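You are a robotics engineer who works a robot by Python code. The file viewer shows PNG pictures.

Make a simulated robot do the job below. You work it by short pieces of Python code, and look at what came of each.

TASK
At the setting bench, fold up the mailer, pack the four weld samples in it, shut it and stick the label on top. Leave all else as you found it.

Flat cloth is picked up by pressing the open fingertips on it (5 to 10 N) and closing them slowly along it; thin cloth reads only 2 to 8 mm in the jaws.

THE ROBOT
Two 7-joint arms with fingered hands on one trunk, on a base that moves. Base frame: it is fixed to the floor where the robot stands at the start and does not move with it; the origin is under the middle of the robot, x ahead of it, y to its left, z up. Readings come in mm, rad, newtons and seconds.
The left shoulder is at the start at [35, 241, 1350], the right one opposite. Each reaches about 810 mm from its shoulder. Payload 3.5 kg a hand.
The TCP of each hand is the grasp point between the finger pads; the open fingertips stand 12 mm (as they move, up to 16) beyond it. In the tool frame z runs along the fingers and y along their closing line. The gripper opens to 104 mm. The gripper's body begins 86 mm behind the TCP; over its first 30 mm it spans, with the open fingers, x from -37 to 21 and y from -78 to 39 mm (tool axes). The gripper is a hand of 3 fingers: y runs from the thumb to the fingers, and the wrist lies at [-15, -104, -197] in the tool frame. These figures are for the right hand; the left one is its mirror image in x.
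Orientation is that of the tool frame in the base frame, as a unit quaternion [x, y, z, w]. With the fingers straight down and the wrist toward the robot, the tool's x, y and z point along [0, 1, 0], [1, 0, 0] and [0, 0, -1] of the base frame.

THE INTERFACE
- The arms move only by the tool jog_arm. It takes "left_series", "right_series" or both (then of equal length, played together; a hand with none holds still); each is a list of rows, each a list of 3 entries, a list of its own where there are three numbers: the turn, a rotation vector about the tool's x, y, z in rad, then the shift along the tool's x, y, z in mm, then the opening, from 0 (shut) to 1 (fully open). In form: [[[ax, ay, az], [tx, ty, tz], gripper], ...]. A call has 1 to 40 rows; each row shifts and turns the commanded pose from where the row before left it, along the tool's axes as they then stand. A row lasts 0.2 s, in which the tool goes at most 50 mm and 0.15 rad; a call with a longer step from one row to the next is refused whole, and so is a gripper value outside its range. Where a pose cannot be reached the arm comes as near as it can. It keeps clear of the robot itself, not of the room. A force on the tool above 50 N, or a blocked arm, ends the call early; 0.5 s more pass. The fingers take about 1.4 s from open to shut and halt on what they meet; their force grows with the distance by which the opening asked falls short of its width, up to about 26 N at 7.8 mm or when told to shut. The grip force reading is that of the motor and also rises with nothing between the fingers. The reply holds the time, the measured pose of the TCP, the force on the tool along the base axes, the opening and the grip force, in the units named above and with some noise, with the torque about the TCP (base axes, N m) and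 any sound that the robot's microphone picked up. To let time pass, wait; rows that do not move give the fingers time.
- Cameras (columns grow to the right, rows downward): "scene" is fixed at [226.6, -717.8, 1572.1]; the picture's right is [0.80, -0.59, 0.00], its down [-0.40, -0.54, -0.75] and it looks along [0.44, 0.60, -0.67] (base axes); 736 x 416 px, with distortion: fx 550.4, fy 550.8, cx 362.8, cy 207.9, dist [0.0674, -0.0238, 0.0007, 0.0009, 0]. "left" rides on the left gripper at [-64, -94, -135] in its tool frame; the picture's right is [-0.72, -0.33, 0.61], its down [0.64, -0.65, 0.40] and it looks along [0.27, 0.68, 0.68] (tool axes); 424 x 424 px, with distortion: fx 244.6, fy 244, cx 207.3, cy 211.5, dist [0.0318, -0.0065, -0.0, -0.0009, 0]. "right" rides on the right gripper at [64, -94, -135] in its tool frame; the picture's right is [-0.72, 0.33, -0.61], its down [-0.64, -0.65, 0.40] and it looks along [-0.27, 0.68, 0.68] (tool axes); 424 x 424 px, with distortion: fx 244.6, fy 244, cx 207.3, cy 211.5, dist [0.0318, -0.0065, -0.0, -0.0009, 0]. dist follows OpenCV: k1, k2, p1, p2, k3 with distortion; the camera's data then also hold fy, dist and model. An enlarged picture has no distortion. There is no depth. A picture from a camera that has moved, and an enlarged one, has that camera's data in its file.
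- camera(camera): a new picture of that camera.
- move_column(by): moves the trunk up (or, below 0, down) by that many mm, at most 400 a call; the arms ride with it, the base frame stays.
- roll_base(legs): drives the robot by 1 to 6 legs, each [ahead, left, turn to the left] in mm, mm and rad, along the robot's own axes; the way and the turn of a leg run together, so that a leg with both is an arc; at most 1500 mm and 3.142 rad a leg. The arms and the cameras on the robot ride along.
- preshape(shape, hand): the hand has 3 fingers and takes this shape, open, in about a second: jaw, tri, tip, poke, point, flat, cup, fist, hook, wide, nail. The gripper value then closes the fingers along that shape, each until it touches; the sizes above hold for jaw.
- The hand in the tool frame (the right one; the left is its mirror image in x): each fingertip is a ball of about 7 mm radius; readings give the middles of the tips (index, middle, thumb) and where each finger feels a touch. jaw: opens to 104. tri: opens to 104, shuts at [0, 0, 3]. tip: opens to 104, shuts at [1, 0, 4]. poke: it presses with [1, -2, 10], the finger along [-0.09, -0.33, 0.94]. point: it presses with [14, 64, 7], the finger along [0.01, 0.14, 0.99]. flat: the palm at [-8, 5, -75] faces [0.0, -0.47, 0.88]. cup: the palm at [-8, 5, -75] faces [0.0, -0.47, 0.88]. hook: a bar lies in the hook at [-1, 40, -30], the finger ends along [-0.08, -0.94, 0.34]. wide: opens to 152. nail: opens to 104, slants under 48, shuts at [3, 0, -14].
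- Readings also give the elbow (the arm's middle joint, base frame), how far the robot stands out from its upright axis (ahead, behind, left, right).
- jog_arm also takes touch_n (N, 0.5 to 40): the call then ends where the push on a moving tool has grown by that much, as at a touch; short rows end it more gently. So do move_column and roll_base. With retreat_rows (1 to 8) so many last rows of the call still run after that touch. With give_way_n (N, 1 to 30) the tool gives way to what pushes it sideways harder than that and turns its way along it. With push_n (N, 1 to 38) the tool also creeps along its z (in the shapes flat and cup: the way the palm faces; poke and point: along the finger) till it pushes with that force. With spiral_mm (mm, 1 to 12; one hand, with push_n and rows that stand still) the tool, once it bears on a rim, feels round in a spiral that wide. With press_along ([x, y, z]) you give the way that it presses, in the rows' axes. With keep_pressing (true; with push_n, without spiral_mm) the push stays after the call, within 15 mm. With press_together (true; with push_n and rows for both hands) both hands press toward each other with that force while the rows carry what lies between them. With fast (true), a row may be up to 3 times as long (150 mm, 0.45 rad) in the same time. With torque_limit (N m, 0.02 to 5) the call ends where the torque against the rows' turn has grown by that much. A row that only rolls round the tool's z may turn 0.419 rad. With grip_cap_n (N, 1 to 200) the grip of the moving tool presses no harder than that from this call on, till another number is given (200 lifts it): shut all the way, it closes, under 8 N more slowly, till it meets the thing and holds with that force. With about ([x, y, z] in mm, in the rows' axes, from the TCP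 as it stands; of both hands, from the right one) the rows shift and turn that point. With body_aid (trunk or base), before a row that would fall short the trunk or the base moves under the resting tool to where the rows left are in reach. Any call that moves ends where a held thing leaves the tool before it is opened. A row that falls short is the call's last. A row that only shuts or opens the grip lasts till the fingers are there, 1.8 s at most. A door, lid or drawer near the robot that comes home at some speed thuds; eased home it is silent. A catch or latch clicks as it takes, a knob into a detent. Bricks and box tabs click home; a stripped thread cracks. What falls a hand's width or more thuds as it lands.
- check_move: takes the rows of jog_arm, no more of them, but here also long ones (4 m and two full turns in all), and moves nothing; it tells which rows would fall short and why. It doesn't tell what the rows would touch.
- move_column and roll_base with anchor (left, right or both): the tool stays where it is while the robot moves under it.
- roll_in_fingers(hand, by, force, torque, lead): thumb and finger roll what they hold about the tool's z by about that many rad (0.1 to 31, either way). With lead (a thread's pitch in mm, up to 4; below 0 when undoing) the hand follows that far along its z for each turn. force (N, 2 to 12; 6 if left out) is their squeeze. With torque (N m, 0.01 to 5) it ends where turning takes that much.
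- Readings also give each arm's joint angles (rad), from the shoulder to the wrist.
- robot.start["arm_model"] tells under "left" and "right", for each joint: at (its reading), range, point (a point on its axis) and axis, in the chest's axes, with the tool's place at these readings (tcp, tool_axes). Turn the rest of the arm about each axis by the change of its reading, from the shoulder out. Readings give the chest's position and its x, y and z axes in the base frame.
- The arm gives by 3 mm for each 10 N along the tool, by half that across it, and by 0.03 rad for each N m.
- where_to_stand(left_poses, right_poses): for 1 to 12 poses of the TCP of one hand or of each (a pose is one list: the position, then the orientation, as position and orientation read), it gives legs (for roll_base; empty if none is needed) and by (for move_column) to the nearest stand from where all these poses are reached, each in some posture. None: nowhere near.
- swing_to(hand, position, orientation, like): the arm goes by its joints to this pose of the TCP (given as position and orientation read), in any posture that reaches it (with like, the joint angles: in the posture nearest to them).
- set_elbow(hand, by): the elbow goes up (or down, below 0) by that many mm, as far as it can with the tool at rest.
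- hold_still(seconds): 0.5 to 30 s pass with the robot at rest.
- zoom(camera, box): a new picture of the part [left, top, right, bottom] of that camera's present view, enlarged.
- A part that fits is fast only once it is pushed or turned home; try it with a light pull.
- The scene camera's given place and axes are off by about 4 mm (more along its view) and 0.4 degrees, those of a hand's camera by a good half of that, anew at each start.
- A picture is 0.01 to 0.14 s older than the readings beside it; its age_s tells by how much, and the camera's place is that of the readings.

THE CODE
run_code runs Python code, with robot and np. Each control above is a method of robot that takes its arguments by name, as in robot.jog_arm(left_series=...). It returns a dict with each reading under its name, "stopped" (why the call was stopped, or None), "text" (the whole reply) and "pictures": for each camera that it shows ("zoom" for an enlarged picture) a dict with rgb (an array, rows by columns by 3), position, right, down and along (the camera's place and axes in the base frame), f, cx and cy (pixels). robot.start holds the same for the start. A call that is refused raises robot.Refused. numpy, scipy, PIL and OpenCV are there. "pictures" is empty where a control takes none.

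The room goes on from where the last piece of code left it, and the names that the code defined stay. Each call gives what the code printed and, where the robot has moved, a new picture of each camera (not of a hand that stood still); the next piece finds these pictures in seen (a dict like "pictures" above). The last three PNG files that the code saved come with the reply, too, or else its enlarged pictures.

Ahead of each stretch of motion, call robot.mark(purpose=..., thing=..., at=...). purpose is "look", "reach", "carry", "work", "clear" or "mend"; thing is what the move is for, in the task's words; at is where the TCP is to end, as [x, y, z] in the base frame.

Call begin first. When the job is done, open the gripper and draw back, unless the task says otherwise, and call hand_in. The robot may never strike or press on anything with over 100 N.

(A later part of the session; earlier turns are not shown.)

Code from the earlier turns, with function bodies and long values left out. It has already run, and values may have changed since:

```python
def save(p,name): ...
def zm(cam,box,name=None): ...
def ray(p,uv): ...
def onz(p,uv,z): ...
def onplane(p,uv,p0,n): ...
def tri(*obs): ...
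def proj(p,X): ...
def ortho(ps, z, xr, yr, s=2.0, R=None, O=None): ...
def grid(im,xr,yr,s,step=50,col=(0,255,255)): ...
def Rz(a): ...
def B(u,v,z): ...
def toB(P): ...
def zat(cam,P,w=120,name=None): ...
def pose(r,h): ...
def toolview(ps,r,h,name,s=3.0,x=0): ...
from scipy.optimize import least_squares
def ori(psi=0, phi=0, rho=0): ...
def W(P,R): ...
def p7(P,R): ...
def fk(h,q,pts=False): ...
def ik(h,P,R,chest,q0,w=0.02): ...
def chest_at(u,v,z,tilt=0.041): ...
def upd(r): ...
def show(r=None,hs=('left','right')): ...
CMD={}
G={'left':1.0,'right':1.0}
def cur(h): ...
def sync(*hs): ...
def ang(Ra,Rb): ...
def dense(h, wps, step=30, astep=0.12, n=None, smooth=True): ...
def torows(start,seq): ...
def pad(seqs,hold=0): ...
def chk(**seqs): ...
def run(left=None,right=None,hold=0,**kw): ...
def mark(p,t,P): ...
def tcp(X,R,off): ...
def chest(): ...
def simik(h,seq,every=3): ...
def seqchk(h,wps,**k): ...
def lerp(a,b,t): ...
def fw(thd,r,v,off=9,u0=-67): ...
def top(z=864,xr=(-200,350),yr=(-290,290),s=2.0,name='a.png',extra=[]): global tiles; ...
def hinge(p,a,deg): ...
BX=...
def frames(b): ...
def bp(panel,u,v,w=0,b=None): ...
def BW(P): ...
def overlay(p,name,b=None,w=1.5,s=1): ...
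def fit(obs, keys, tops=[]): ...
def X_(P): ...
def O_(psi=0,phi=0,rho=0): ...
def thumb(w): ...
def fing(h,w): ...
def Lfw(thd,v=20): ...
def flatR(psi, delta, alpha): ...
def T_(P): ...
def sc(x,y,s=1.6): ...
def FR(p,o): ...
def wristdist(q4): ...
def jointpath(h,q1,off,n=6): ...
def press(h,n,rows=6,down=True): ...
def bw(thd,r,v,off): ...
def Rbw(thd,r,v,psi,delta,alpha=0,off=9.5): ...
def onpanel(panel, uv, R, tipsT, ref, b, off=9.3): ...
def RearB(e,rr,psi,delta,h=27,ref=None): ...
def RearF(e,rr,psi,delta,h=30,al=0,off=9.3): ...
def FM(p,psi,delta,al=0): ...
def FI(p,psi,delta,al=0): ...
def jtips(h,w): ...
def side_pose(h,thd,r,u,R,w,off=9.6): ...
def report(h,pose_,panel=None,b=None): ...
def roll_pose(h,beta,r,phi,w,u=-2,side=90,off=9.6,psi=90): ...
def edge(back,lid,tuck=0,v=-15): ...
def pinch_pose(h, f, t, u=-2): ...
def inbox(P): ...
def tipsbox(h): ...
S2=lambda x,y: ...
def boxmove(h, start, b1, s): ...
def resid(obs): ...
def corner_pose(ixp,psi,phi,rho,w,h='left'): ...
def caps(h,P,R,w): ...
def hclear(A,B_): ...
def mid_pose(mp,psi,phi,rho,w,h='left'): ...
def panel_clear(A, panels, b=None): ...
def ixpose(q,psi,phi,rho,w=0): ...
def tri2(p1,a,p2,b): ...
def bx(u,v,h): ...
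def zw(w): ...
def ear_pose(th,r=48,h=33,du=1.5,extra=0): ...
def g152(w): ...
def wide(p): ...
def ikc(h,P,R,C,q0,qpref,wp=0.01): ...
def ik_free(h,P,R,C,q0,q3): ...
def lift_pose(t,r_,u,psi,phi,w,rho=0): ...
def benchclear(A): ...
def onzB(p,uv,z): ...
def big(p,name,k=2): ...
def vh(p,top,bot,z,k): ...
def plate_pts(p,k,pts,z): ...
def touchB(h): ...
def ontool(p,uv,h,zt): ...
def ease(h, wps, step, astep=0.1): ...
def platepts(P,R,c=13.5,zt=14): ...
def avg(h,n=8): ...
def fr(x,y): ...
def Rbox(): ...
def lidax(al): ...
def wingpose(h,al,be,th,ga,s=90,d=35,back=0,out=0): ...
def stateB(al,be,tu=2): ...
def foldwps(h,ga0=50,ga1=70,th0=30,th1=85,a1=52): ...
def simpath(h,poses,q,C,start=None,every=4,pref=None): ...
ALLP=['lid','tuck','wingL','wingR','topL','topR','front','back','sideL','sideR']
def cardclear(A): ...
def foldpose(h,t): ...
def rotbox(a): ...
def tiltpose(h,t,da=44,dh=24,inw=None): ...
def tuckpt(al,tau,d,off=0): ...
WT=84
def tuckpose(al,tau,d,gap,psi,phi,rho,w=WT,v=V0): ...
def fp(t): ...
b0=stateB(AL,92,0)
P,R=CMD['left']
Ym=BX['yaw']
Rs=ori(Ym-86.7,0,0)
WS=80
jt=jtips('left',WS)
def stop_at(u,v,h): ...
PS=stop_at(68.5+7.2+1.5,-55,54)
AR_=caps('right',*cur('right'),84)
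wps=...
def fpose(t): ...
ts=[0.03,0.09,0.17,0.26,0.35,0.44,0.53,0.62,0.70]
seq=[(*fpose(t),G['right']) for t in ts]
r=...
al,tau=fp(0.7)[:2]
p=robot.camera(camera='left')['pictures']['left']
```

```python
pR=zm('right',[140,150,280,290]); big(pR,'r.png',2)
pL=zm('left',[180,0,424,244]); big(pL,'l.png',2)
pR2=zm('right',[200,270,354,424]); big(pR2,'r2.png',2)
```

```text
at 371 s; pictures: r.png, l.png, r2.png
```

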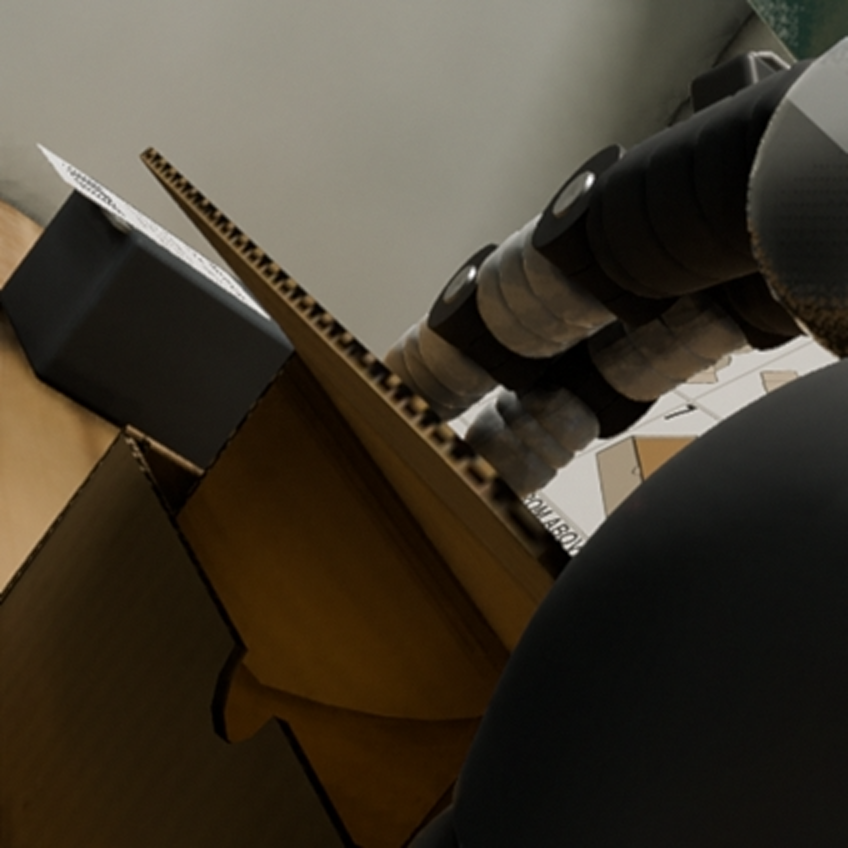

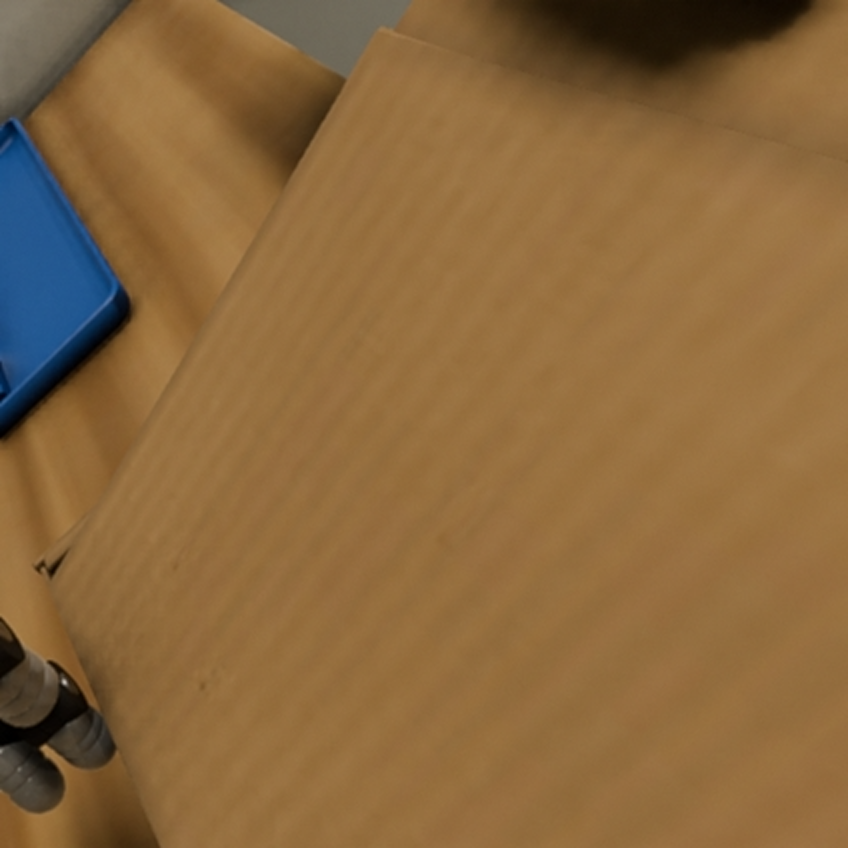

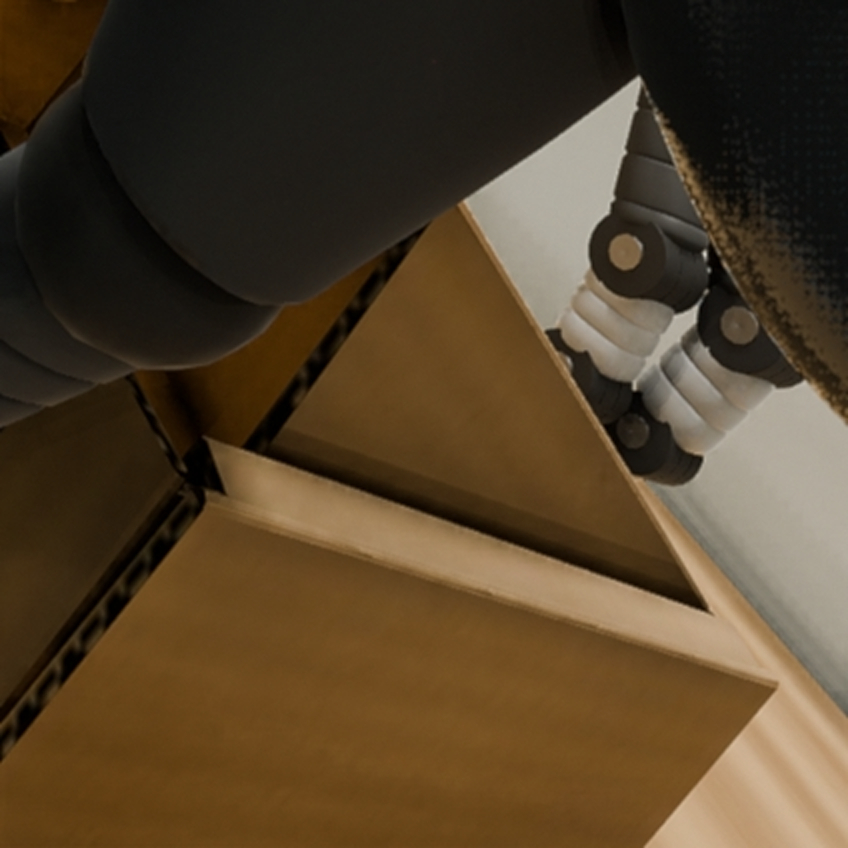

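```python
BX.update(lid=68,tuck=15,wingL=90,wingR=90)
obs=[(pL,sc(382,28,2),'lid',(259.5,-97.5,-1.5)),(pL,sc(33,566,2),'floor',(68,-109.5,63.5)),(pR,sc(149,152,2),'tuck',(317,76,0)),(pR,sc(128,428,2),'floor',(-68,108,63.5)),(pR2,sc(779,684,2),'floor',(68,-109.5,63.5)),(pR2,sc(204,497,2),'floor',(-68,-109.5,63.5))]
fit(obs,['u','v','yaw','lid','tuck']); resid(obs)
tipsbox('right')
def sim2d(path,al,tau,mu=0.7,kl=0.0025,fr=0.07,kt=0.003,al_rest=0,tau_rest=0,sub=60,verbose=0,wall=True):
    # path: list of (centre of middle ball (u,h), pair angle in deg (index below the horizontal), ) ; forces N, mm
    H=np.array([66.5,63.]); out=[]; st=[0.,0.]; alf=al; R_=7.0; kc=6.; 
    path=[(np.array(p[0],float),p[1]) for p in path]; prev=None
    for i in range(len(path)-1):
        for s_ in np.linspace(0,1,sub+1)[1:]:
            c=path[i][0]*(1-s_)+path[i+1][0]*s_; pa=np.radians(path[i][1]*(1-s_)+path[i+1][1]*s_)
            balls=[c,c+17*np.array([-np.cos(pa),-np.sin(pa)])]
            def forces(x,commit=False):
                a=np.radians(x[0]); b=np.radians(x[0]+x[1]); Cc=H+129.5*np.array([-np.sin(a),np.cos(a)]); t=np.array([-np.sin(b),np.cos(b)]); N=np.array([np.cos(b),np.sin(b)])
                Ml=Mt=0; Ft=np.zeros(2); info=[]
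                for k,cb in enumerate(balls):
                    d=(cb-Cc)@t; n_=(cb-Cc)@N; q=np.array([min(d,57.5),np.clip(n_,-1.5,1.5)]); pt=Cc+q[0]*t+q[1]*N; dv=cb-pt; L=np.linalg.norm(dv); nn=dv/max(L,1e-6); tt=np.array([-nn[1],nn[0]]); fn=max(0,kc*(R_-L)); s2=0
                    if fn>0 and prev is not None:
                        pa0,b0_,C0_,bl0=prev
                        vb=cb-bl0[k]+(pa-pa0)*np.array([-(pt-cb)[1],(pt-cb)[0]]); vt=Cc-C0_+(b-b0_)*np.array([-(pt-Cc)[1],(pt-Cc)[0]])
                        s2=np.clip(st[k]+kc*((vb-vt)@tt),-mu*fn,mu*fn)
                    f=-fn*nn+s2*tt; Ft+=f
                    Ml+=np.cross(pt-H,f)/1000; Mt+=np.cross(pt-Cc,f)/1000
                    if commit: st[k]=s2
                    info.append((round(float(d),1),round(float(fn),1)))
                fric=np.clip((x[0]-alf)*0.1,-fr,fr)
                res=np.array([Ml-np.clip(kl*(x[0]-al_rest),-kl*72,kl*72)-fric,Mt-np.clip(kt*(x[1]-tau_rest),-kt*72,kt*72)])
                return res,(pa,b,Cc,balls),Ft,info,fric
            x0=np.array([al,tau]); so=least_squares(lambda x: forces(x)[0]-np.array([0.003,0.001])*(x-x0),x0,method='lm',xtol=1e-6); al,tau=so.x
            res,pv,Ft,info,fric=forces(so.x,True); prev=pv; alf=al-fric/0.1; tau_rest=max(tau_rest,tau-72)
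        tip=H+129.5*np.array([-np.sin(np.radians(al)),np.cos(np.radians(al))])+57.5*np.array([-np.sin(np.radians(al+tau)),np.cos(np.radians(al+tau))])
        out.append((al,tau,Ft,info,tip))
        if verbose: print(i+1,path[i+1][0],round(path[i+1][1]),'al %.0f tau %.0f'%(al,tau),'F',Ft,info,'tip',tip)
    return out
import warnings; warnings.filterwarnings('ignore')
pth=[((-62,190),-22)]
for t in [0]+ts:
    P_,R_=fpose(t); jt=jtips('right',WT); m=inbox(P_+R_@jt[1]); i_=inbox(P_+R_@jt[0]); pth.append((m[[0,2]],np.degrees(np.arctan2(m[2]-i_[2],m[0]-i_[0]))))
for mu in (0.3,0.6,1.0):
    for fr in (0.03,0.08):
        o=sim2d(pth,48.5,0,mu=mu,fr=fr,sub=25)[-1]; print(mu,fr,round(o[0]),round(o[1]),o[2],o[3])
```

```text
{'u': -12.9, 'v': 35.0, 'yaw': 2.1, 'lid': 70.7, 'tuck': 7.1} rms 0.97 max 2.03
lid (259.5, -97.5, -1.5) [-4.8  6.3]
floor (68, -109.5, 63.5) [ 3.3 -2. ]
tuck (317, 76, 0) [-2.5 -2.6]
floor (-68, 108, 63.5) [ 2.6 -1.8]
floor (68, -109.5, 63.5) [ 4.6 -2.7]
floor (-68, -109.5, 63.5) [ 1.1 -4.8]
right tips tool [[6.5, 49.1, 4.1], [-10.6, 49.1, 4.0], [-0.3, -50.1, 2.7]]  box [[-89.1, -19.3, 118.5], [-72.6, -23.4, 117.0], [-106.1, -90.8, 51.5]]
   touch box [[-89.0, -19.6, 113.3], None, None]
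0.3 0.03 70 16 [ 0.3 -1.4] [(18.7, 0.0), (35.7, 1.4)]
0.3 0.08 69 17 [ 0.4 -1.8] [(18.7, 0.7), (35.7, 1.1)]
0.6 0.03 69 17 [ 0.8 -1.6] [(18.7, 0.1), (35.7, 1.4)]
0.6 0.08 69 18 [ 1.1 -2.1] [(18.7, 1.0), (35.7, 1.0)]
1.0 0.03 69 17 [ 1.7 -1.9] [(18.7, 0.6), (35.7, 1.2)]
1.0 0.08 53 80 [ 4.2 -3.1] [(42.4, 5.1), (54.3, 0.0)]
at 371 s; pictures: none, as the robot has not moved
```

```python
def groove(al,tau,d=48.4,pair=None,gap=0):
    X=tuckpt(al,tau,d,8.5+gap); return X[[0,2]],(al+tau-90+20 if pair is None else pair)
SCH=[(70,9,46,None),(68,19,47.5,None),(64,32,48.4,None),(60,46,48.4,None),(56,61,48.4,None),(54,74,48.4,None),(53,86,48.4,None),(53,95,46.5,68),(53.5,103,44,58),(54,111,41.5,46)]
pth=[(np.array([-72.6,117]),-5),(np.array([-88,119]),-3)]+[groove(*s) for s in SCH]
for mu,kt,fr in ((0.35,0.003,0.03),(0.35,0.006,0.1),(0.6,0.003,0.08),(0.6,0.006,0.03),(1.0,0.003,0.1),(1.0,0.006,0.05)):
    o=sim2d(pth,70.5,9,mu=mu,fr=fr,kt=kt,sub=20)
    print(mu,kt,fr,[(round(a),round(t)) for a,t,*_ in o],o[-1][2],o[-1][3],o[-1][4])
```

```text
0.35 0.003 0.03 [(70, 14), (68, 4), (12, 0), (12, 0), (12, 0), (12, 0), (12, 0), (12, 0), (12, 0), (12, 0), (12, 0)] [0. 0.] [(-66.4, 0.0), (-75.9, 0.0)] [ 27.6 245.9]
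0.35 0.006 0.1 [(71, 11), (45, 0), (40, 0), (40, 0), (40, 0), (40, 0), (40, 0), (40, 0), (40, 0), (40, 0), (40, 0)] [0. 0.] [(-20.7, 0.0), (-22.5, 0.0)] [-53.7 206.3]
0.6 0.003 0.08 [(70, 14), (68, 3), (32, 0), (32, 0), (32, 0), (32, 0), (32, 0), (32, 0), (32, 0), (32, 0), (32, 0)] [0. 0.] [(-31.5, 0.0), (-35.6, 0.0)] [-32.6 221.6]
0.6 0.006 0.03 [(72, 9), (71, 9), (72, 12), (72, 12), (74, 11), (75, 9), (78, 7), (81, 5), (82, 3), (83, 3), (82, 2)] [ 0.7 -1.5] [(-2.5, 0.0), (8.0, 1.4)] [-119.1   85.8]
1.0 0.003 0.1 [(70, 14), (68, 3), (40, 0), (40, 0), (40, 0), (40, 0), (40, 0), (40, 0), (40, 0), (40, 0), (40, 0)] [0. 0.] [(-20.7, 0.0), (-22.5, 0.0)] [-53.7 206.3]
1.0 0.006 0.05 [(72, 10), (69, 1), (20, 0), (20, 0), (20, 0), (20, 0), (20, 0), (20, 0), (20, 0), (20, 0), (20, 0)] [0. 0.] [(-51.3, 0.0), (-58.7, 0.0)] [  2.5 238.7]
at 371 s; pictures: none, as the robot has not moved
```

```python
def sim2d(path,al,tau,mu=0.7,kl=0.0025,fr=0.07,kt=0.003,sub=400,verbose=0,tau_rest=0):
    import math
    Hx,Hy=66.5,63.; out=[]; st=[0.,0.]; R_=7.0; kc=4.; prev=None; rad=math.radians
    for i in range(len(path)-1):
        (x0,y0),p0=path[i]; (x1,y1),p1=path[i+1]
        for j in range(1,sub+1):
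            s_=min(1,j/(sub*0.85)); cx=x0+(x1-x0)*s_; cy=y0+(y1-y0)*s_; pa=rad(p0+(p1-p0)*s_)
            balls=[(cx,cy),(cx-17*math.cos(pa),cy-17*math.sin(pa))]
            a=rad(al); b=rad(al+tau); Cx=Hx-129.5*math.sin(a); Cy=Hy+129.5*math.cos(a); tx,ty=-math.sin(b),math.cos(b); Nx,Ny=math.cos(b),math.sin(b)
            Ml=Mt=Fx=Fy=0; info=[]
            for k,(bx_,by_) in enumerate(balls):
                d=(bx_-Cx)*tx+(by_-Cy)*ty; n_=(bx_-Cx)*Nx+(by_-Cy)*Ny; q0=min(d,57.5); q1=max(-1.5,min(1.5,n_)); px=Cx+q0*tx+q1*Nx; py=Cy+q0*ty+q1*Ny
                L=math.hypot(bx_-px,by_-py); nx,ny=(bx_-px)/L,(by_-py)/L; fn=max(0,kc*(R_-L)); s2=0
                if fn>0 and prev:
                    pa0,b0_,Cx0,Cy0,bl0=prev
                    vx=bx_-bl0[k][0]-(pa-pa0)*(py-by_)-(Cx-Cx0-(b-b0_)*(py-Cy)); vy=by_-bl0[k][1]+(pa-pa0)*(px-bx_)-(Cy-Cy0+(b-b0_)*(px-Cx))
                    s2=max(-mu*fn,min(mu*fn,st[k]+kc*(-vx*ny+vy*nx)))
                st[k]=s2; fx=-fn*nx-s2*ny; fy=-fn*ny+s2*nx; Fx+=fx; Fy+=fy
                Ml+=((px-Hx)*fy-(py-Hy)*fx)/1000; Mt+=((px-Cx)*fy-(py-Cy)*fx)/1000; info.append((round(d,1),round(fn,1)))
            prev=(pa,b,Cx,Cy,balls)
            rt=Mt-kt*(tau-tau_rest); rl=Ml-min(kl*al,kl*72)-rt*0; rl=math.copysign(max(0,abs(rl)-fr),rl)
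            al+=rl*0.12; tau+=rt*1.0; tau_rest=max(tau_rest,tau-72)
        out.append((al,tau,np.array([Fx,Fy]),info,np.array([Cx+57.5*tx,Cy+57.5*ty])))
    return out
PAR=((0.35,0.003,0.03),(0.35,0.006,0.1),(0.6,0.003,0.08),(0.6,0.006,0.03),(1.0,0.003,0.1),(1.0,0.006,0.05))
for mu,kt,fr in PAR:
    o=sim2d(pth,70.5,9,mu=mu,fr=fr,kt=kt,sub=2500)
    print(mu,kt,fr,[(round(a),round(t)) for a,t,*_ in o],o[-1][2],o[-1][3],o[-1][4])
```

```text
0.35 0.003 0.03 [(71, 13), (69, 15), (69, 18), (66, 30), (61, 45), (57, 61), (54, 72), (53, 85), (53, 94), (53, 102), (53, 109)] [ 4.3 -2.7] [(np.float64(43.3), 4.9), (np.float64(58.5), 0)] [-54.5  85.5]
0.35 0.006 0.1 [(71, 11), (71, 10), (71, 13), (71, 16), (73, 15), (74, 12), (77, 10), (80, 7), (82, 5), (82, 3), (82, 1)] [ 0.2 -1.1] [(np.float64(-2.3), 0), (np.float64(8.1), 1.0)] [-119.1   86.2]
0.6 0.003 0.08 [(71, 12), (71, 10), (71, 14), (71, 17), (71, 21), (71, 26), (74, 26), (79, 14), (81, 9), (82, 6), (82, 4)] [ 0.8 -1.7] [(np.float64(-3.2), 0), (np.float64(7.8), 1.7)] [-119.2   84.3]
0.6 0.006 0.03 [(72, 9), (72, 8), (72, 12), (72, 12), (74, 11), (75, 9), (78, 7), (81, 5), (82, 3), (83, 3), (82, 1)] [ 0.5 -1.2] [(np.float64(-2.3), 0), (np.float64(8.1), 1.1)] [-119.    86.2]
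1.0 0.003 0.1 [(71, 12), (71, 10), (71, 14), (67, 27), (62, 44), (58, 61), (56, 75), (54, 88), (54, 95), (54, 101), (55, 109)] [ 4.5 -3.4] [(np.float64(40.3), 5.3), (np.float64(55.3), 0)] [-55.1  82.7]
1.0 0.006 0.05 [(72, 9), (72, 8), (72, 12), (71, 16), (73, 13), (75, 11), (77, 8), (80, 5), (82, 4), (83, 3), (83, 1)] [ 0.8 -1.1] [(np.float64(-2.3), 0), (np.float64(8.1), 1.0)] [-119.    86.3]
at 371 s; pictures: none, as the robot has not moved
```

```python
def groove(al,tau,d=48.4,pair=None,gap=0,ex=24):
    X=tuckpt(al,tau,d,8.5+gap); return X[[0,2]],(al+tau-90+ex if pair is None else pair)
SCH=[(70,10,53,None),(70,11,49,None),(69,24,48.6,None),(66,40,48.6,None),(61,56,48.6,None),(56,71,48.6,None),(53.5,84,48.6,None),(53,94,46.5,68),(53.5,103,44,58),(54,111,41.5,46)]
for du,dh in ((0,0),(2,0),(-2,0),(0,2),(0,-2)):
  pth=[(np.array([-72.6,117]),-5),(np.array([-92,119]),-3)]+[(groove(*s)[0]+[du,dh],groove(*s)[1]) for s in SCH]
  print(du,dh)
  for mu,kt,fr in PAR if du==dh==0 else PAR[1:4]:
    o=sim2d(pth,70.5,9,mu=mu,fr=fr,kt=kt,sub=1800)
    print('  ',mu,kt,fr,[(round(a),round(t)) for a,t,*_ in o],o[-1][2],round(o[-1][3][0][0]),o[-1][4],'Fmax',round(max(np.linalg.norm(x[2]) for x in o),1))
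```

```text
0 0
   0.35 0.003 0.03 [(71, 13), (69, 13), (69, 15), (69, 24), (66, 39), (61, 55), (56, 70), (54, 83), (53, 93), (53, 102), (53, 109)] [ 4.3 -2.7] 44 [-54.5  85.8] Fmax 5.1
   0.35 0.006 0.1 [(71, 12), (71, 6), (71, 7), (71, 17), (67, 36), (62, 53), (57, 68), (54, 81), (53, 91), (53, 100), (53, 108)] [ 9.1 -4.1] 43 [-56.1  85.9] Fmax 10.2
   0.6 0.003 0.08 [(71, 12), (70, 9), (70, 10), (69, 23), (66, 39), (61, 55), (56, 70), (54, 83), (53, 93), (53, 102), (53, 109)] [ 4.2 -3.1] 44 [-54.5  85.8] Fmax 5.2
   0.6 0.006 0.03 [(72, 9), (71, 7), (71, 8), (70, 19), (67, 36), (62, 53), (56, 69), (54, 82), (53, 91), (53, 100), (53, 108)] [ 9.1 -3.8] 44 [-56.   86.4] Fmax 9.8
   1.0 0.003 0.1 [(71, 12), (71, 8), (71, 9), (69, 22), (66, 39), (61, 55), (56, 70), (54, 83), (53, 92), (53, 102), (53, 109)] [ 4.1 -3.2] 44 [-54.4  85.9] Fmax 5.2
   1.0 0.006 0.05 [(72, 10), (71, 6), (71, 7), (70, 19), (67, 37), (62, 53), (56, 69), (54, 82), (53, 91), (53, 100), (53, 108)] [ 9.1 -3.7] 44 [-55.9  86.5] Fmax 9.9
2 0
   0.35 0.006 0.1 [(71, 12), (71, 6), (70, 9), (69, 24), (66, 40), (61, 56), (56, 71), (53, 84), (53, 93), (53, 102), (53, 110)] [ 8.9 -4.8] 43 [-53.6  85.8] Fmax 10.4
   0.6 0.003 0.08 [(71, 12), (70, 9), (68, 18), (67, 29), (65, 43), (60, 58), (55, 73), (53, 85), (52, 95), (53, 104), (53, 112)] [ 4.2 -3.2] 43 [-51.9  85.6] Fmax 5.3
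   0.6 0.006 0.03 [(72, 9), (71, 7), (69, 13), (68, 26), (65, 41), (61, 57), (56, 71), (53, 84), (52, 93), (53, 103), (53, 110)] [ 9.  -4.2] 44 [-53.4  86.4] Fmax 10.0
-2 0
   0.35 0.006 0.1 [(71, 12), (71, 6), (71, 7), (72, 15), (69, 30), (63, 49), (57, 65), (55, 79), (54, 88), (54, 98), (54, 105)] [ 9.4 -3.3] 44 [-58.6  86.1] Fmax 10.2
   0.6 0.003 0.08 [(71, 12), (70, 9), (70, 10), (70, 19), (68, 34), (62, 51), (57, 67), (54, 80), (53, 90), (53, 99), (53, 107)] [ 4.1 -3. ] 44 [-56.9  86. ] Fmax 5.1
   0.6 0.006 0.03 [(72, 9), (71, 7), (71, 8), (72, 13), (68, 31), (63, 49), (57, 66), (54, 79), (53, 88), (54, 98), (53, 105)] [ 9.1 -3.6] 44 [-58.4  86.7] Fmax 9.8
0 2
   0.35 0.006 0.1 [(71, 12), (71, 4), (71, 5), (71, 15), (67, 34), (61, 52), (56, 67), (53, 81), (52, 90), (53, 99), (53, 107)] [ 9.3 -3.6] 43 [-56.5  87.9] Fmax 10.1
   0.6 0.003 0.08 [(71, 12), (70, 9), (70, 10), (69, 20), (66, 37), (61, 54), (56, 69), (53, 82), (52, 92), (52, 101), (52, 109)] [ 4.1 -3.1] 44 [-54.9  87.9] Fmax 5.1
   0.6 0.006 0.03 [(72, 9), (70, 7), (70, 8), (70, 17), (67, 35), (61, 52), (56, 68), (53, 81), (52, 90), (52, 99), (52, 107)] [ 9.1 -3.8] 44 [-56.4  88.5] Fmax 9.8
0 -2
   0.35 0.006 0.1 [(71, 12), (71, 8), (71, 9), (71, 19), (68, 37), (62, 54), (57, 69), (55, 82), (54, 91), (54, 101), (54, 108)] [ 8.9 -4.6] 43 [-55.7  83.9] Fmax 10.3
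   0.6 0.003 0.08 [(71, 12), (71, 10), (70, 12), (69, 25), (67, 40), (62, 56), (57, 71), (54, 84), (53, 93), (54, 102), (54, 110)] [ 4.2 -3.1] 44 [-54.1  83.8] Fmax 5.2
   0.6 0.006 0.03 [(72, 9), (71, 7), (71, 9), (70, 21), (67, 38), (62, 54), (57, 69), (54, 83), (54, 92), (54, 101), (54, 108)] [ 9. -4.] 44 [-55.6  84.4] Fmax 9.9
at 371 s; pictures: none, as the robot has not moved
```

```python
Ym=BX['yaw']; WG=100; VG=-48
def gpose(al,tau,d,pair=None,gap=0,du=0,w=WG,v=VG):
    X,pa=groove(al,tau,d,pair,gap); R=ori(Ym+90,45,-pa)
    return bx(X[0]+du,v,X[1])-R@jtips('right',w)[1],R
for s in SCH:
    P_,R_=gpose(*s); b=stateB(s[0],90,s[1]); A=caps('right',P_,R_,WG)
    print(s,'thumb',inbox(P_+R_@jtips('right',WG)[2]),'idx',inbox(P_+R_@jtips('right',WG)[0]),panel_clear(A,['lid','wingR','front','sideR','topR'],b),panel_clear(A[len(A)//3:],['tuck'],b),benchclear(A))
WL=104; IDX=np.array([76.6,-50,54.])
def lpose(psi,phi,w=WL,idx=IDX):
    R=ori(Ym+psi,phi,0); return bx(*idx)-R@jtips('left',w)[0],R
for psi,phi in ((-55,-33),(-55,-15),(-55,-7),(-45,-36)):
    P_,R_=lpose(psi,phi); print(psi,phi,'thumb',inbox(P_+R_@jtips('left',WL)[2]),[panel_clear(caps('left',P_,R_,WL),['lid','back'],stateB(a,90,100)) for a in (52,72,90)],panel_clear(caps('left',P_,R_,WL),['lid'],stateB(52,90,100)))
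sync('left')
wL=[(*lpose(-80,-14,90,IDX+[1.5,0,0]),g152(90)),(*lpose(-55,-33),g152(WL))]
sL=ease('left',wL,step=20,astep=0.1); simik('left',sL,every=3); r=chk(left=sL)
```

```text
(70, 10, 53, None) thumb [ -96.8 -130.4   44.2] idx [-121.9  -49.1  120.1] (28.0, 'sideR') (43.3, 'tuck') 38.5
(70, 11, 49, None) thumb [ -91.8 -130.4   42.9] idx [-118.2  -49.1  118.3] (24.0, 'sideR') (42.0, 'tuck') 37.2
(69, 24, 48.6, None) thumb [ -76.4 -130.4   38.8] idx [-117.9  -49.1  107.1] (14.7, 'sideR') (41.8, 'tuck') 33.1
(66, 40, 48.6, None) thumb [ -57.3 -130.4   41.9] idx [-113.2  -49.1   99.1] (13.0, 'sideR') (41.8, 'tuck') 36.2
(61, 56, 48.6, None) thumb [ -38.1 -130.4   52.3] idx [-103.8  -49.1   97.8] (13.0, 'sideR') (41.8, 'tuck') 30.2
(56, 71, 48.6, None) thumb [ -19.6 -130.4   64.6] idx [-92.2 -49.1  98. ] (13.1, 'sideR') (41.8, 'tuck') 22.7
(53.5, 84, 48.6, None) thumb [  -3.8 -130.4   74.3] idx [-81.3 -49.1  93.9] (16.0, 'sideR') (41.8, 'tuck') 15.7
(53, 94, 46.5, 68) thumb [   1.2 -130.4   66.5] idx [-74.9 -49.1  90.8] (13.3, 'sideR') (40.4, 'tuck') 13.4
(53.5, 103, 44, 58) thumb [  -0.4 -130.4   51.4] idx [-71.1 -49.1  88.5] (13.0, 'sideR') (38.3, 'tuck') 14.4
(54, 111, 41.5, 46) thumb [  -6.8 -130.4   37.6] idx [-68.3 -49.1  88.7] (13.0, 'sideR') (35.3, 'tuck') 20.7
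-55 -33 thumb [ 25.2  33.9 119.2] [(1.5, 'back'), (1.5, 'back'), (1.5, 'back')] (6.1, 'lid')
-55 -15 thumb [16.4 46.5 85.7] [(-7.6, 'lid'), (-3.0, 'lid'), (1.5, 'back')] (-7.6, 'lid')
-55 -7 thumb [14.5 49.2 69.6] [(-10.0, 'lid'), (-5.8, 'lid'), (-2.5, 'lid')] (-10.0, 'lid')
-45 -36 thumb [ 13.9  21.2 124.3] [(1.6, 'back'), (1.6, 'back'), (1.6, 'back')] (6.6, 'lid')
0 [ 67.2  34.3 921.8] [ 1.27  0.15 -1.75  1.06  1.8  -0.7  -0.77] elb [-101.8  328.4 1226.6] wr [  70.   133.7 1122.2] 0.0 0.0
3 [ 62.6  36.9 931.5] [ 1.38  0.04 -1.88  1.04  1.7  -0.8  -0.43] elb [ -91.3  297.  1256.3] wr [  66.2   92.4 1148.1] 0.0 0.0
6 [ 54.1  35.1 941.5] [ 1.44 -0.06 -1.95  0.97  1.68 -0.93 -0.12] elb [ -90.2  265.3 1271.8] wr [  64.4   58.6 1163.7] 0.0 0.0
9 [ 43.8  30.  949.2] [ 1.45 -0.18 -1.99  0.84  1.71 -1.08  0.06] elb [ -96.3  230.5 1275.3] wr [  65.7   27.1 1171.8] 0.0 0.0
10 [ 42.   28.8 950.3] [ 1.45 -0.2  -1.99  0.81  1.71 -1.11  0.08] elb [ -98.1  224.3 1275. ] wr [  66.1   22.  1172.6] 0.0 0.0
check 11 rows: every row is in reach
left fingertips at the last pose, as now bent (base frame): [[682.0, -302.0, 923.0], [693.0, -288.0, 922.0], [623.0, -250.0, 975.0]]
at 371 s; pictures: scene
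```

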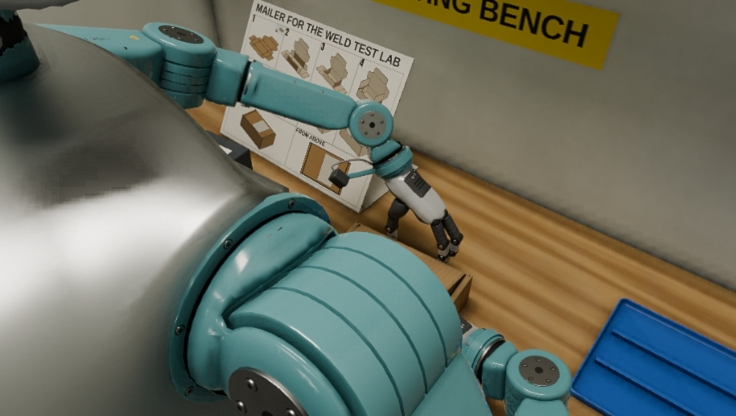

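```python
SCH=[(70,10,53,None),(70,11,49,None),(69,24,48.6,None),(66,40,48.6,None),(61,56,48.6,None),(56,71,48.6,60),(53.5,84,48.3,64),(53,94,46.3,60),(53.5,103,44,52),(54,111,41.5,42)]
pth=[(np.array([-72.6,117]),-5),(np.array([-92,119]),-3)]+[groove(*s) for s in SCH]
for mu,kt,fr in PAR[:4]:
    o=sim2d(pth,70.5,9,mu=mu,fr=fr,kt=kt,sub=1500); print('  ',mu,kt,fr,[(round(a),round(t)) for a,t,*_ in o][3:],round(o[-1][3][0][0]))
sync()
wL=[(*lpose(-85,-11,86,IDX+[1.5,-1,0]),g152(86)),(*lpose(-74,-22,96,IDX+[1.5,0,0]),g152(96)),(*lpose(-55,-33),g152(WL))]
sL=ease('left',wL,step=20,astep=0.1)
print([panel_clear(caps('left',P_,R_,g*152),['lid','back'],stateB(64,90,10))[0] for P_,R_,g in sL])
Rm=ori(Ym+84,44,2); Pm=bx(-93,-38,121)-Rm@jtips('right',92)[1]
sR=ease('right',[(Pm,Rm,g152(92)),(*gpose(70.5,8,53.5,pair=8,gap=1.0),g152(WG)),(*gpose(70.5,9,52),g152(WG))],step=7,astep=0.06)
print(len(sL),len(sR),[inbox(P_+R_@jtips('right',g*152)[1]).round().tolist() for P_,R_,g in sR])
r=chk(left=sL,right=sR)
if 'every row' in r['text']:
    mark('mend',"the mailer's tuck flap",sR[-1][0])
    r=run(left=sL,right=sR)
show(); tipsbox('right'); tipsbox('left')
pR=zm('right',[140,150,280,290]); big(pR,'r.png',2)
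p=robot.camera(camera='left')['pictures']['left']; overlay(p,'l.png',b=stateB(70.5,90,9),s=2)
```

```text
0.35 0.003 0.03 [(69, 24), (66, 39), (61, 55), (56, 70), (54, 82), (53, 92), (53, 102), (53, 109)] 43
   0.35 0.006 0.1 [(71, 17), (67, 35), (62, 53), (57, 68), (54, 80), (53, 91), (54, 100), (54, 108)] 43
   0.6 0.003 0.08 [(69, 22), (66, 39), (61, 55), (56, 70), (54, 82), (53, 92), (53, 102), (53, 109)] 43
   0.6 0.006 0.03 [(70, 19), (67, 36), (62, 53), (57, 68), (54, 81), (53, 91), (53, 100), (53, 108)] 43
[1.8, 1.5, 2.6, 3.9, 3.3, 2.8, 2.9, 2.8, 2.3, 1.9, 1.5]
11 11 [[-75.0, -25.0, 118.0], [-79.0, -28.0, 118.0], [-86.0, -32.0, 119.0], [-90.0, -36.0, 120.0], [-94.0, -39.0, 122.0], [-98.0, -43.0, 123.0], [-102.0, -46.0, 125.0], [-105.0, -48.0, 126.0], [-107.0, -48.0, 126.0], [-106.0, -48.0, 125.0], [-105.0, -48.0, 124.0]]
check 11 rows: every row is in reach
left fingertips at the last pose, as now bent (base frame): [[682.0, -301.0, 923.0], [693.0, -288.0, 922.0], [623.0, -249.0, 975.0]]
right fingertips at the last pose, as now bent (base frame): [[505.0, -371.0, 977.0], [521.0, -366.0, 980.0], [548.0, -432.0, 911.0]]
t 374.0 stopped: None
left P [ 42.3  26.9 950.4] z [-0.33  0.44 -0.84] y [ 0.5  -0.67 -0.55] F [-0.6  0.9  0.5] T [ 0.01  0.01 -0.01] w 103.0 g 0.0
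   elbow [-100.3  232.4 1250. ] q [ 1.33 -0.18 -1.73  0.8   1.44 -1.24  0.07]
right P [-115.9  -60.2  946.9] z [ 0.13  0.71 -0.69] y [-0.19  0.7   0.69] F [-0.5 -0.4  1.8] T [ 0.07 -0.01 -0.01] w 97.4 g 0.1
   elbow [-367.9 -349.7 1085.4] q [-0.06  0.62 -0.29  1.69  2.05 -1.23 -1.93]
   > right_touch: [-, [-7.7, 54.6, 7.3], -]
   > left joints allow a turn about the tool's z of: [0.349, -0.873]
   > right joints allow a turn about the tool's z of: [2.094, -3.84]
right tips tool [[6.3, 55.0, 4.0], [-10.7, 58.7, 3.8], [0.0, -58.2, 1.6]]  box [[-120.8, -49.5, 119.1], [-104.9, -47.0, 125.6], [-96.7, -131.4, 44.4]]
   touch box [None, [-106.6, -47.4, 119.7], None]
left tips tool [[-6.1, 56.7, 3.1], [10.9, 59.0, 4.2], [-0.1, -59.8, 1.7]]  box [[75.9, -51.2, 55.4], [90.6, -42.6, 53.2], [25.8, 31.8, 120.3]]
at 374 s; pictures: scene, right, left, r.png, l.png
```

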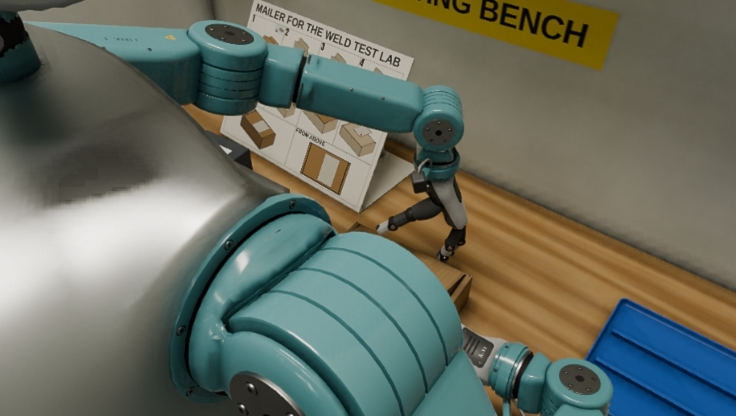

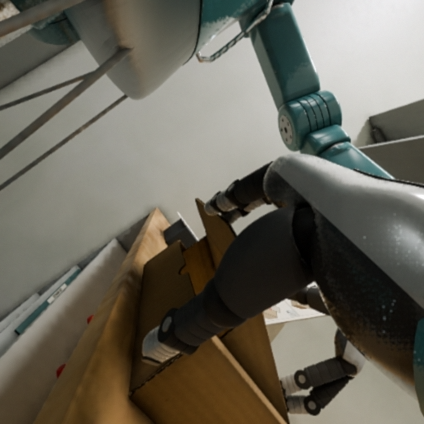

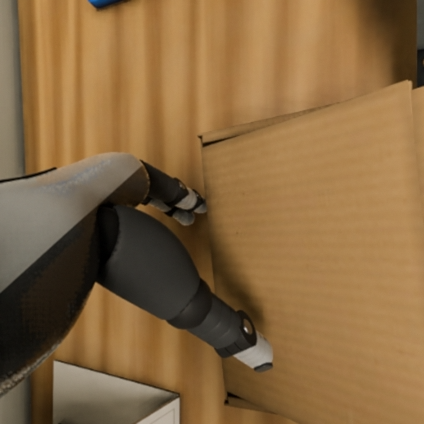

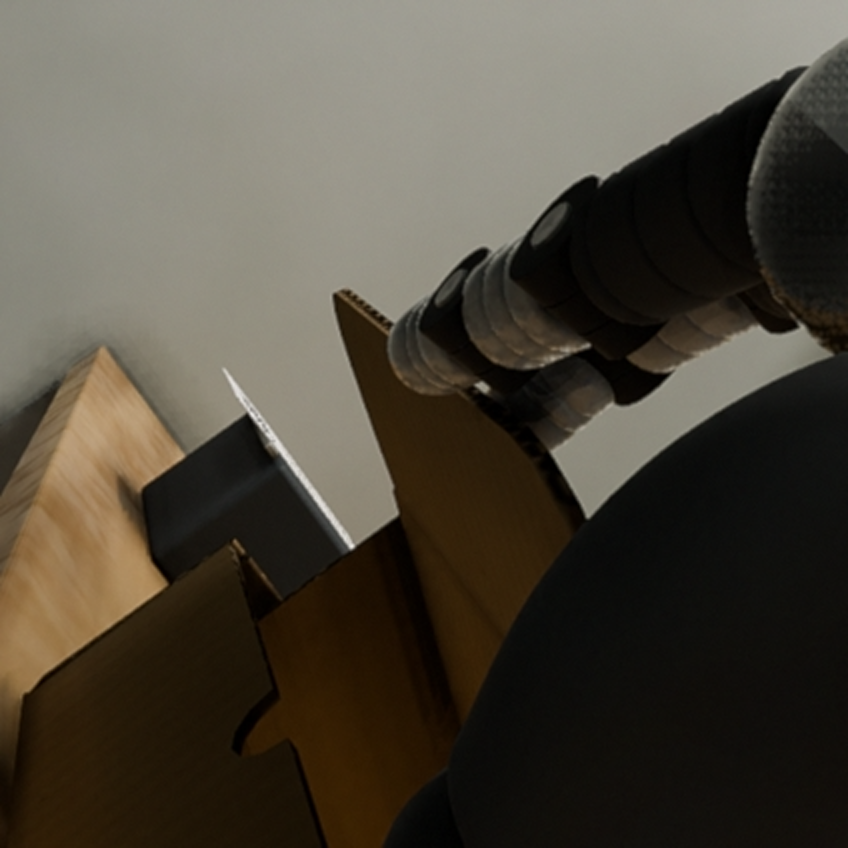

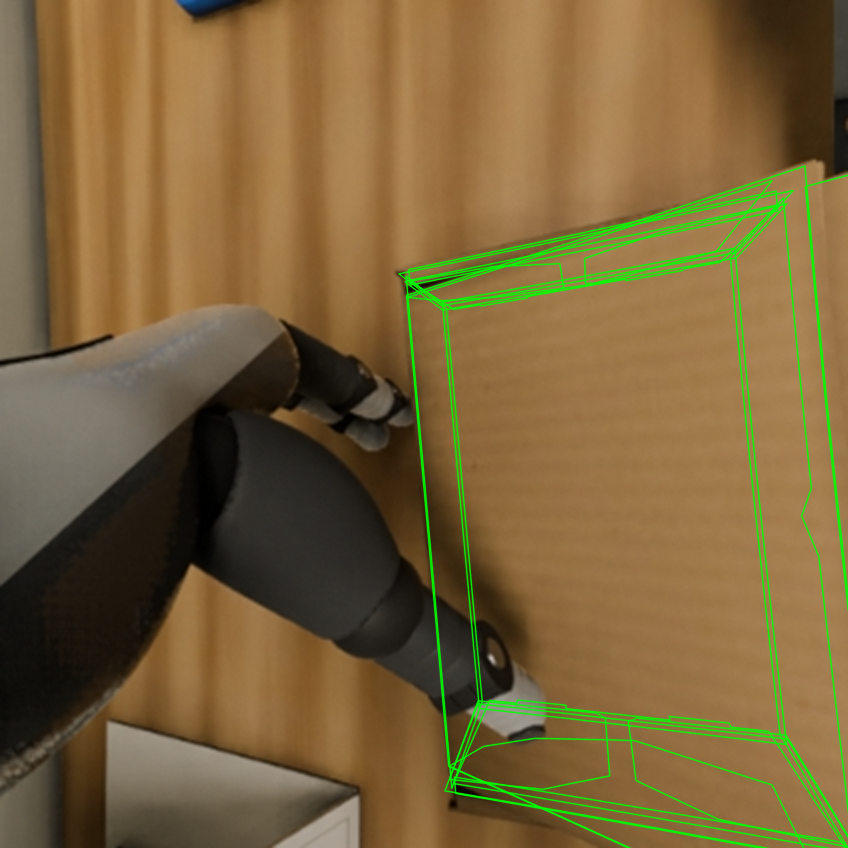

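```python
SC2=[(70,13,49,None),(69,24,48.6,None),(66,40,48.6,None),(61,56,48.6,None),(56,71,48.6,60)]
wps=[(*gpose(*s,du=du),g152(WG)) for s,du in zip(SC2,(0.5,1.5,1.8,2,2))]
seq=dense('right',wps,step=6,astep=0.085)
print(len(seq)); r=chk(right=seq)
if 'every row' in r['text']:
    mark('work',"the mailer's tuck flap",seq[-1][0])
    r=run(right=seq)
show(); tipsbox('right'); tipsbox('left')
for h in ('left','right'):
    p=robot.camera(camera=h)['pictures'][h]; overlay(p,h[0]+'.png',b=stateB(56,90,71),s=2)
```

```text
11
check 11 rows: every row is in reach
right fingertips at the last pose, as now bent (base frame): [[533.0, -358.0, 960.0], [538.0, -353.0, 975.0], [625.0, -413.0, 926.0]]
t 376.6 stopped: None
left P [ 42.4  27.8 951.7] z [-0.33  0.44 -0.84] y [ 0.51 -0.67 -0.55] F [ 2.7 -0.1 -0.7] T [ 0.03 -0.08  0.15] w 105.3 g 0.1
   elbow [-102.2  226.1 1248.3] q [ 1.33 -0.17 -1.73  0.8   1.44 -1.23  0.07]
right P [-64.1 -58.3 947.1] z [ 0.58  0.73 -0.36] y [-0.64  0.68  0.35] F [-2.4 -0.9  1.1] T [ 0.11 -0.06  0.05] w 96.8 g 0.1
   elbow [-370.7 -310.3 1064.7] q [-0.07  0.48 -0.17  1.59  1.99 -1.3  -2.77]
   > left_touch: [[-11.1, 58.0, 4.0], -, -]
   > right_touch: [[2.6, 41.1, -33.9], [-6.0, 54.0, 4.5], -]
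   > right joints allow a turn about the tool's z of: [3.316, -4.014]
right tips tool [[3.5, 53.3, 4.0], [-10.3, 55.1, 4.3], [0.0, -58.2, 1.6]]  box [[-86.6, -50.9, 100.0], [-80.6, -49.3, 112.5], [-17.9, -131.3, 64.6]]
   touch box [[-101.8, -86.3, 110.0], [-82.0, -50.0, 108.3], None]
left tips tool [[-6.2, 60.9, 1.8], [10.9, 59.0, 4.2], [-0.1, -59.8, 1.7]]  box [[78.7, -53.8, 55.5], [91.0, -41.6, 54.6], [25.7, 32.5, 121.5]]
   touch box [[72.6, -53.6, 55.3], None, None]
at 377 s; pictures: scene, right, l.png, r.png
```

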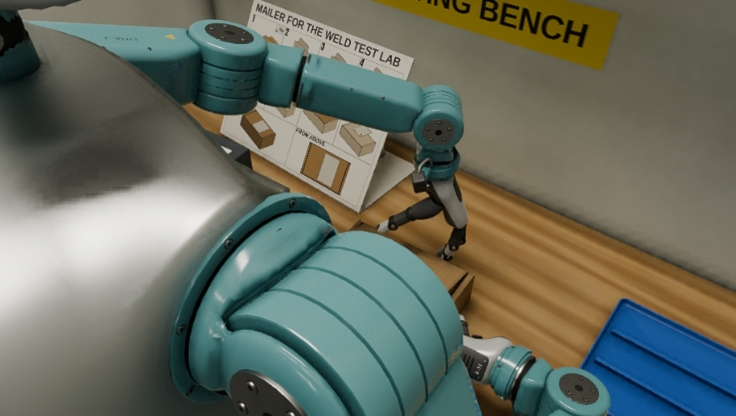

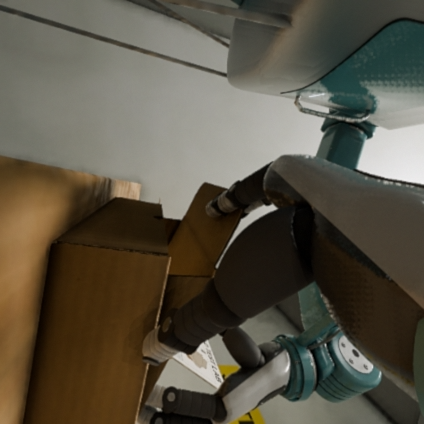

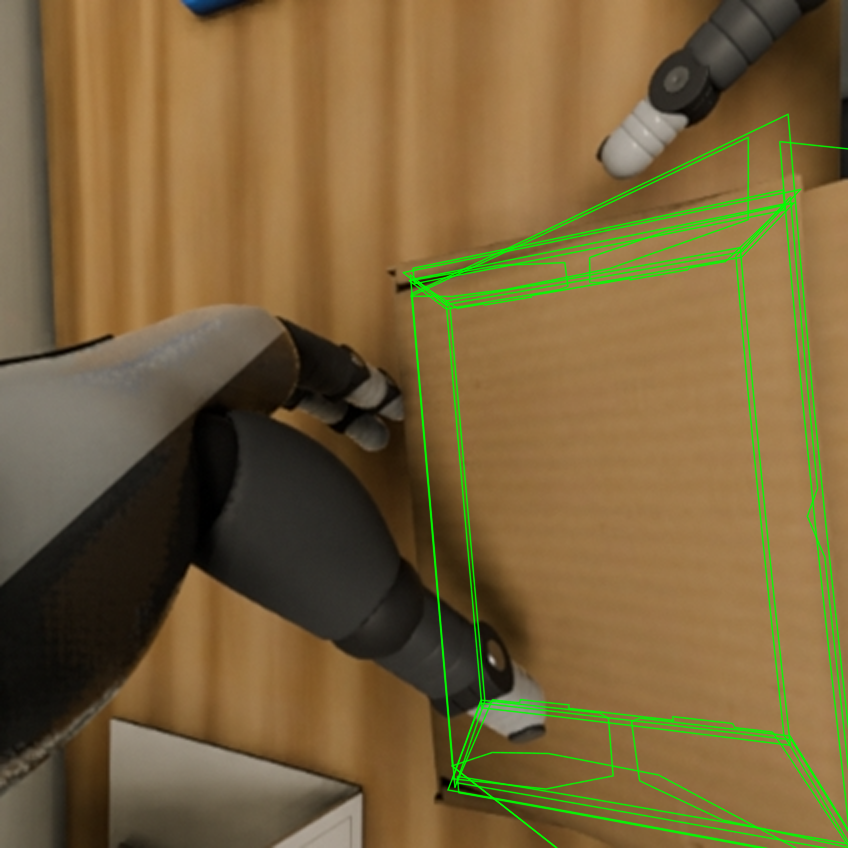

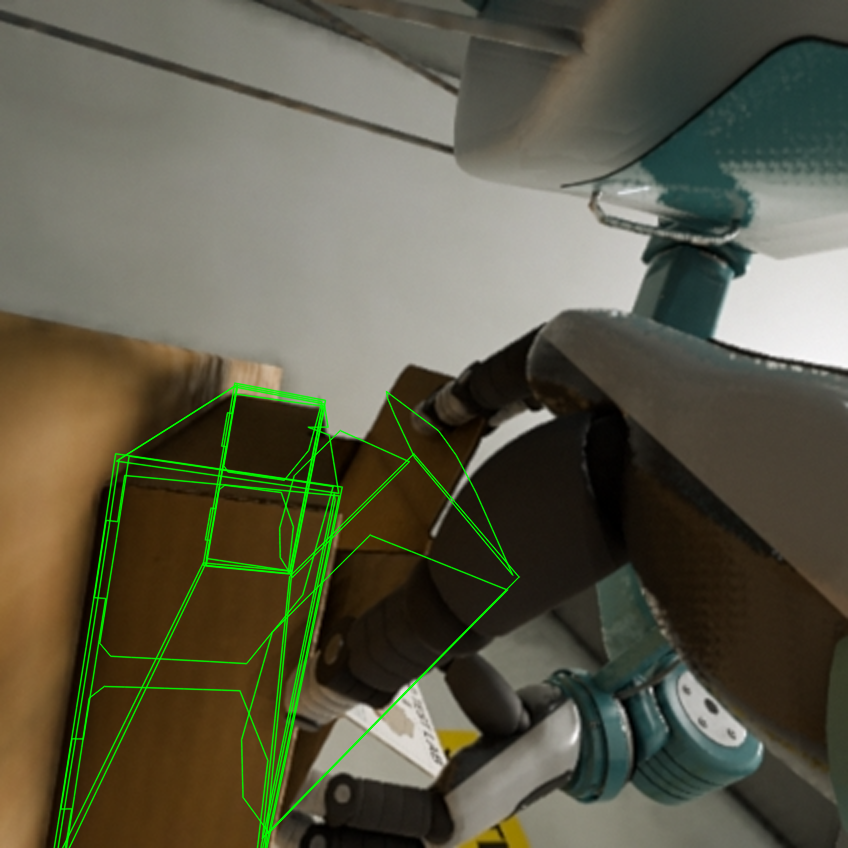

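```python
pL=robot.camera(camera='left')['pictures']['left']; big(pL,'l.png',2.5)
pR=zm('right',[40,150,300,410]); big(pR,'r.png',2)
pR2=zm('right',[160,160,260,260]); big(pR2,'r2.png',2)
```

```text
at 377 s; pictures: l.png, r.png, r2.png
```

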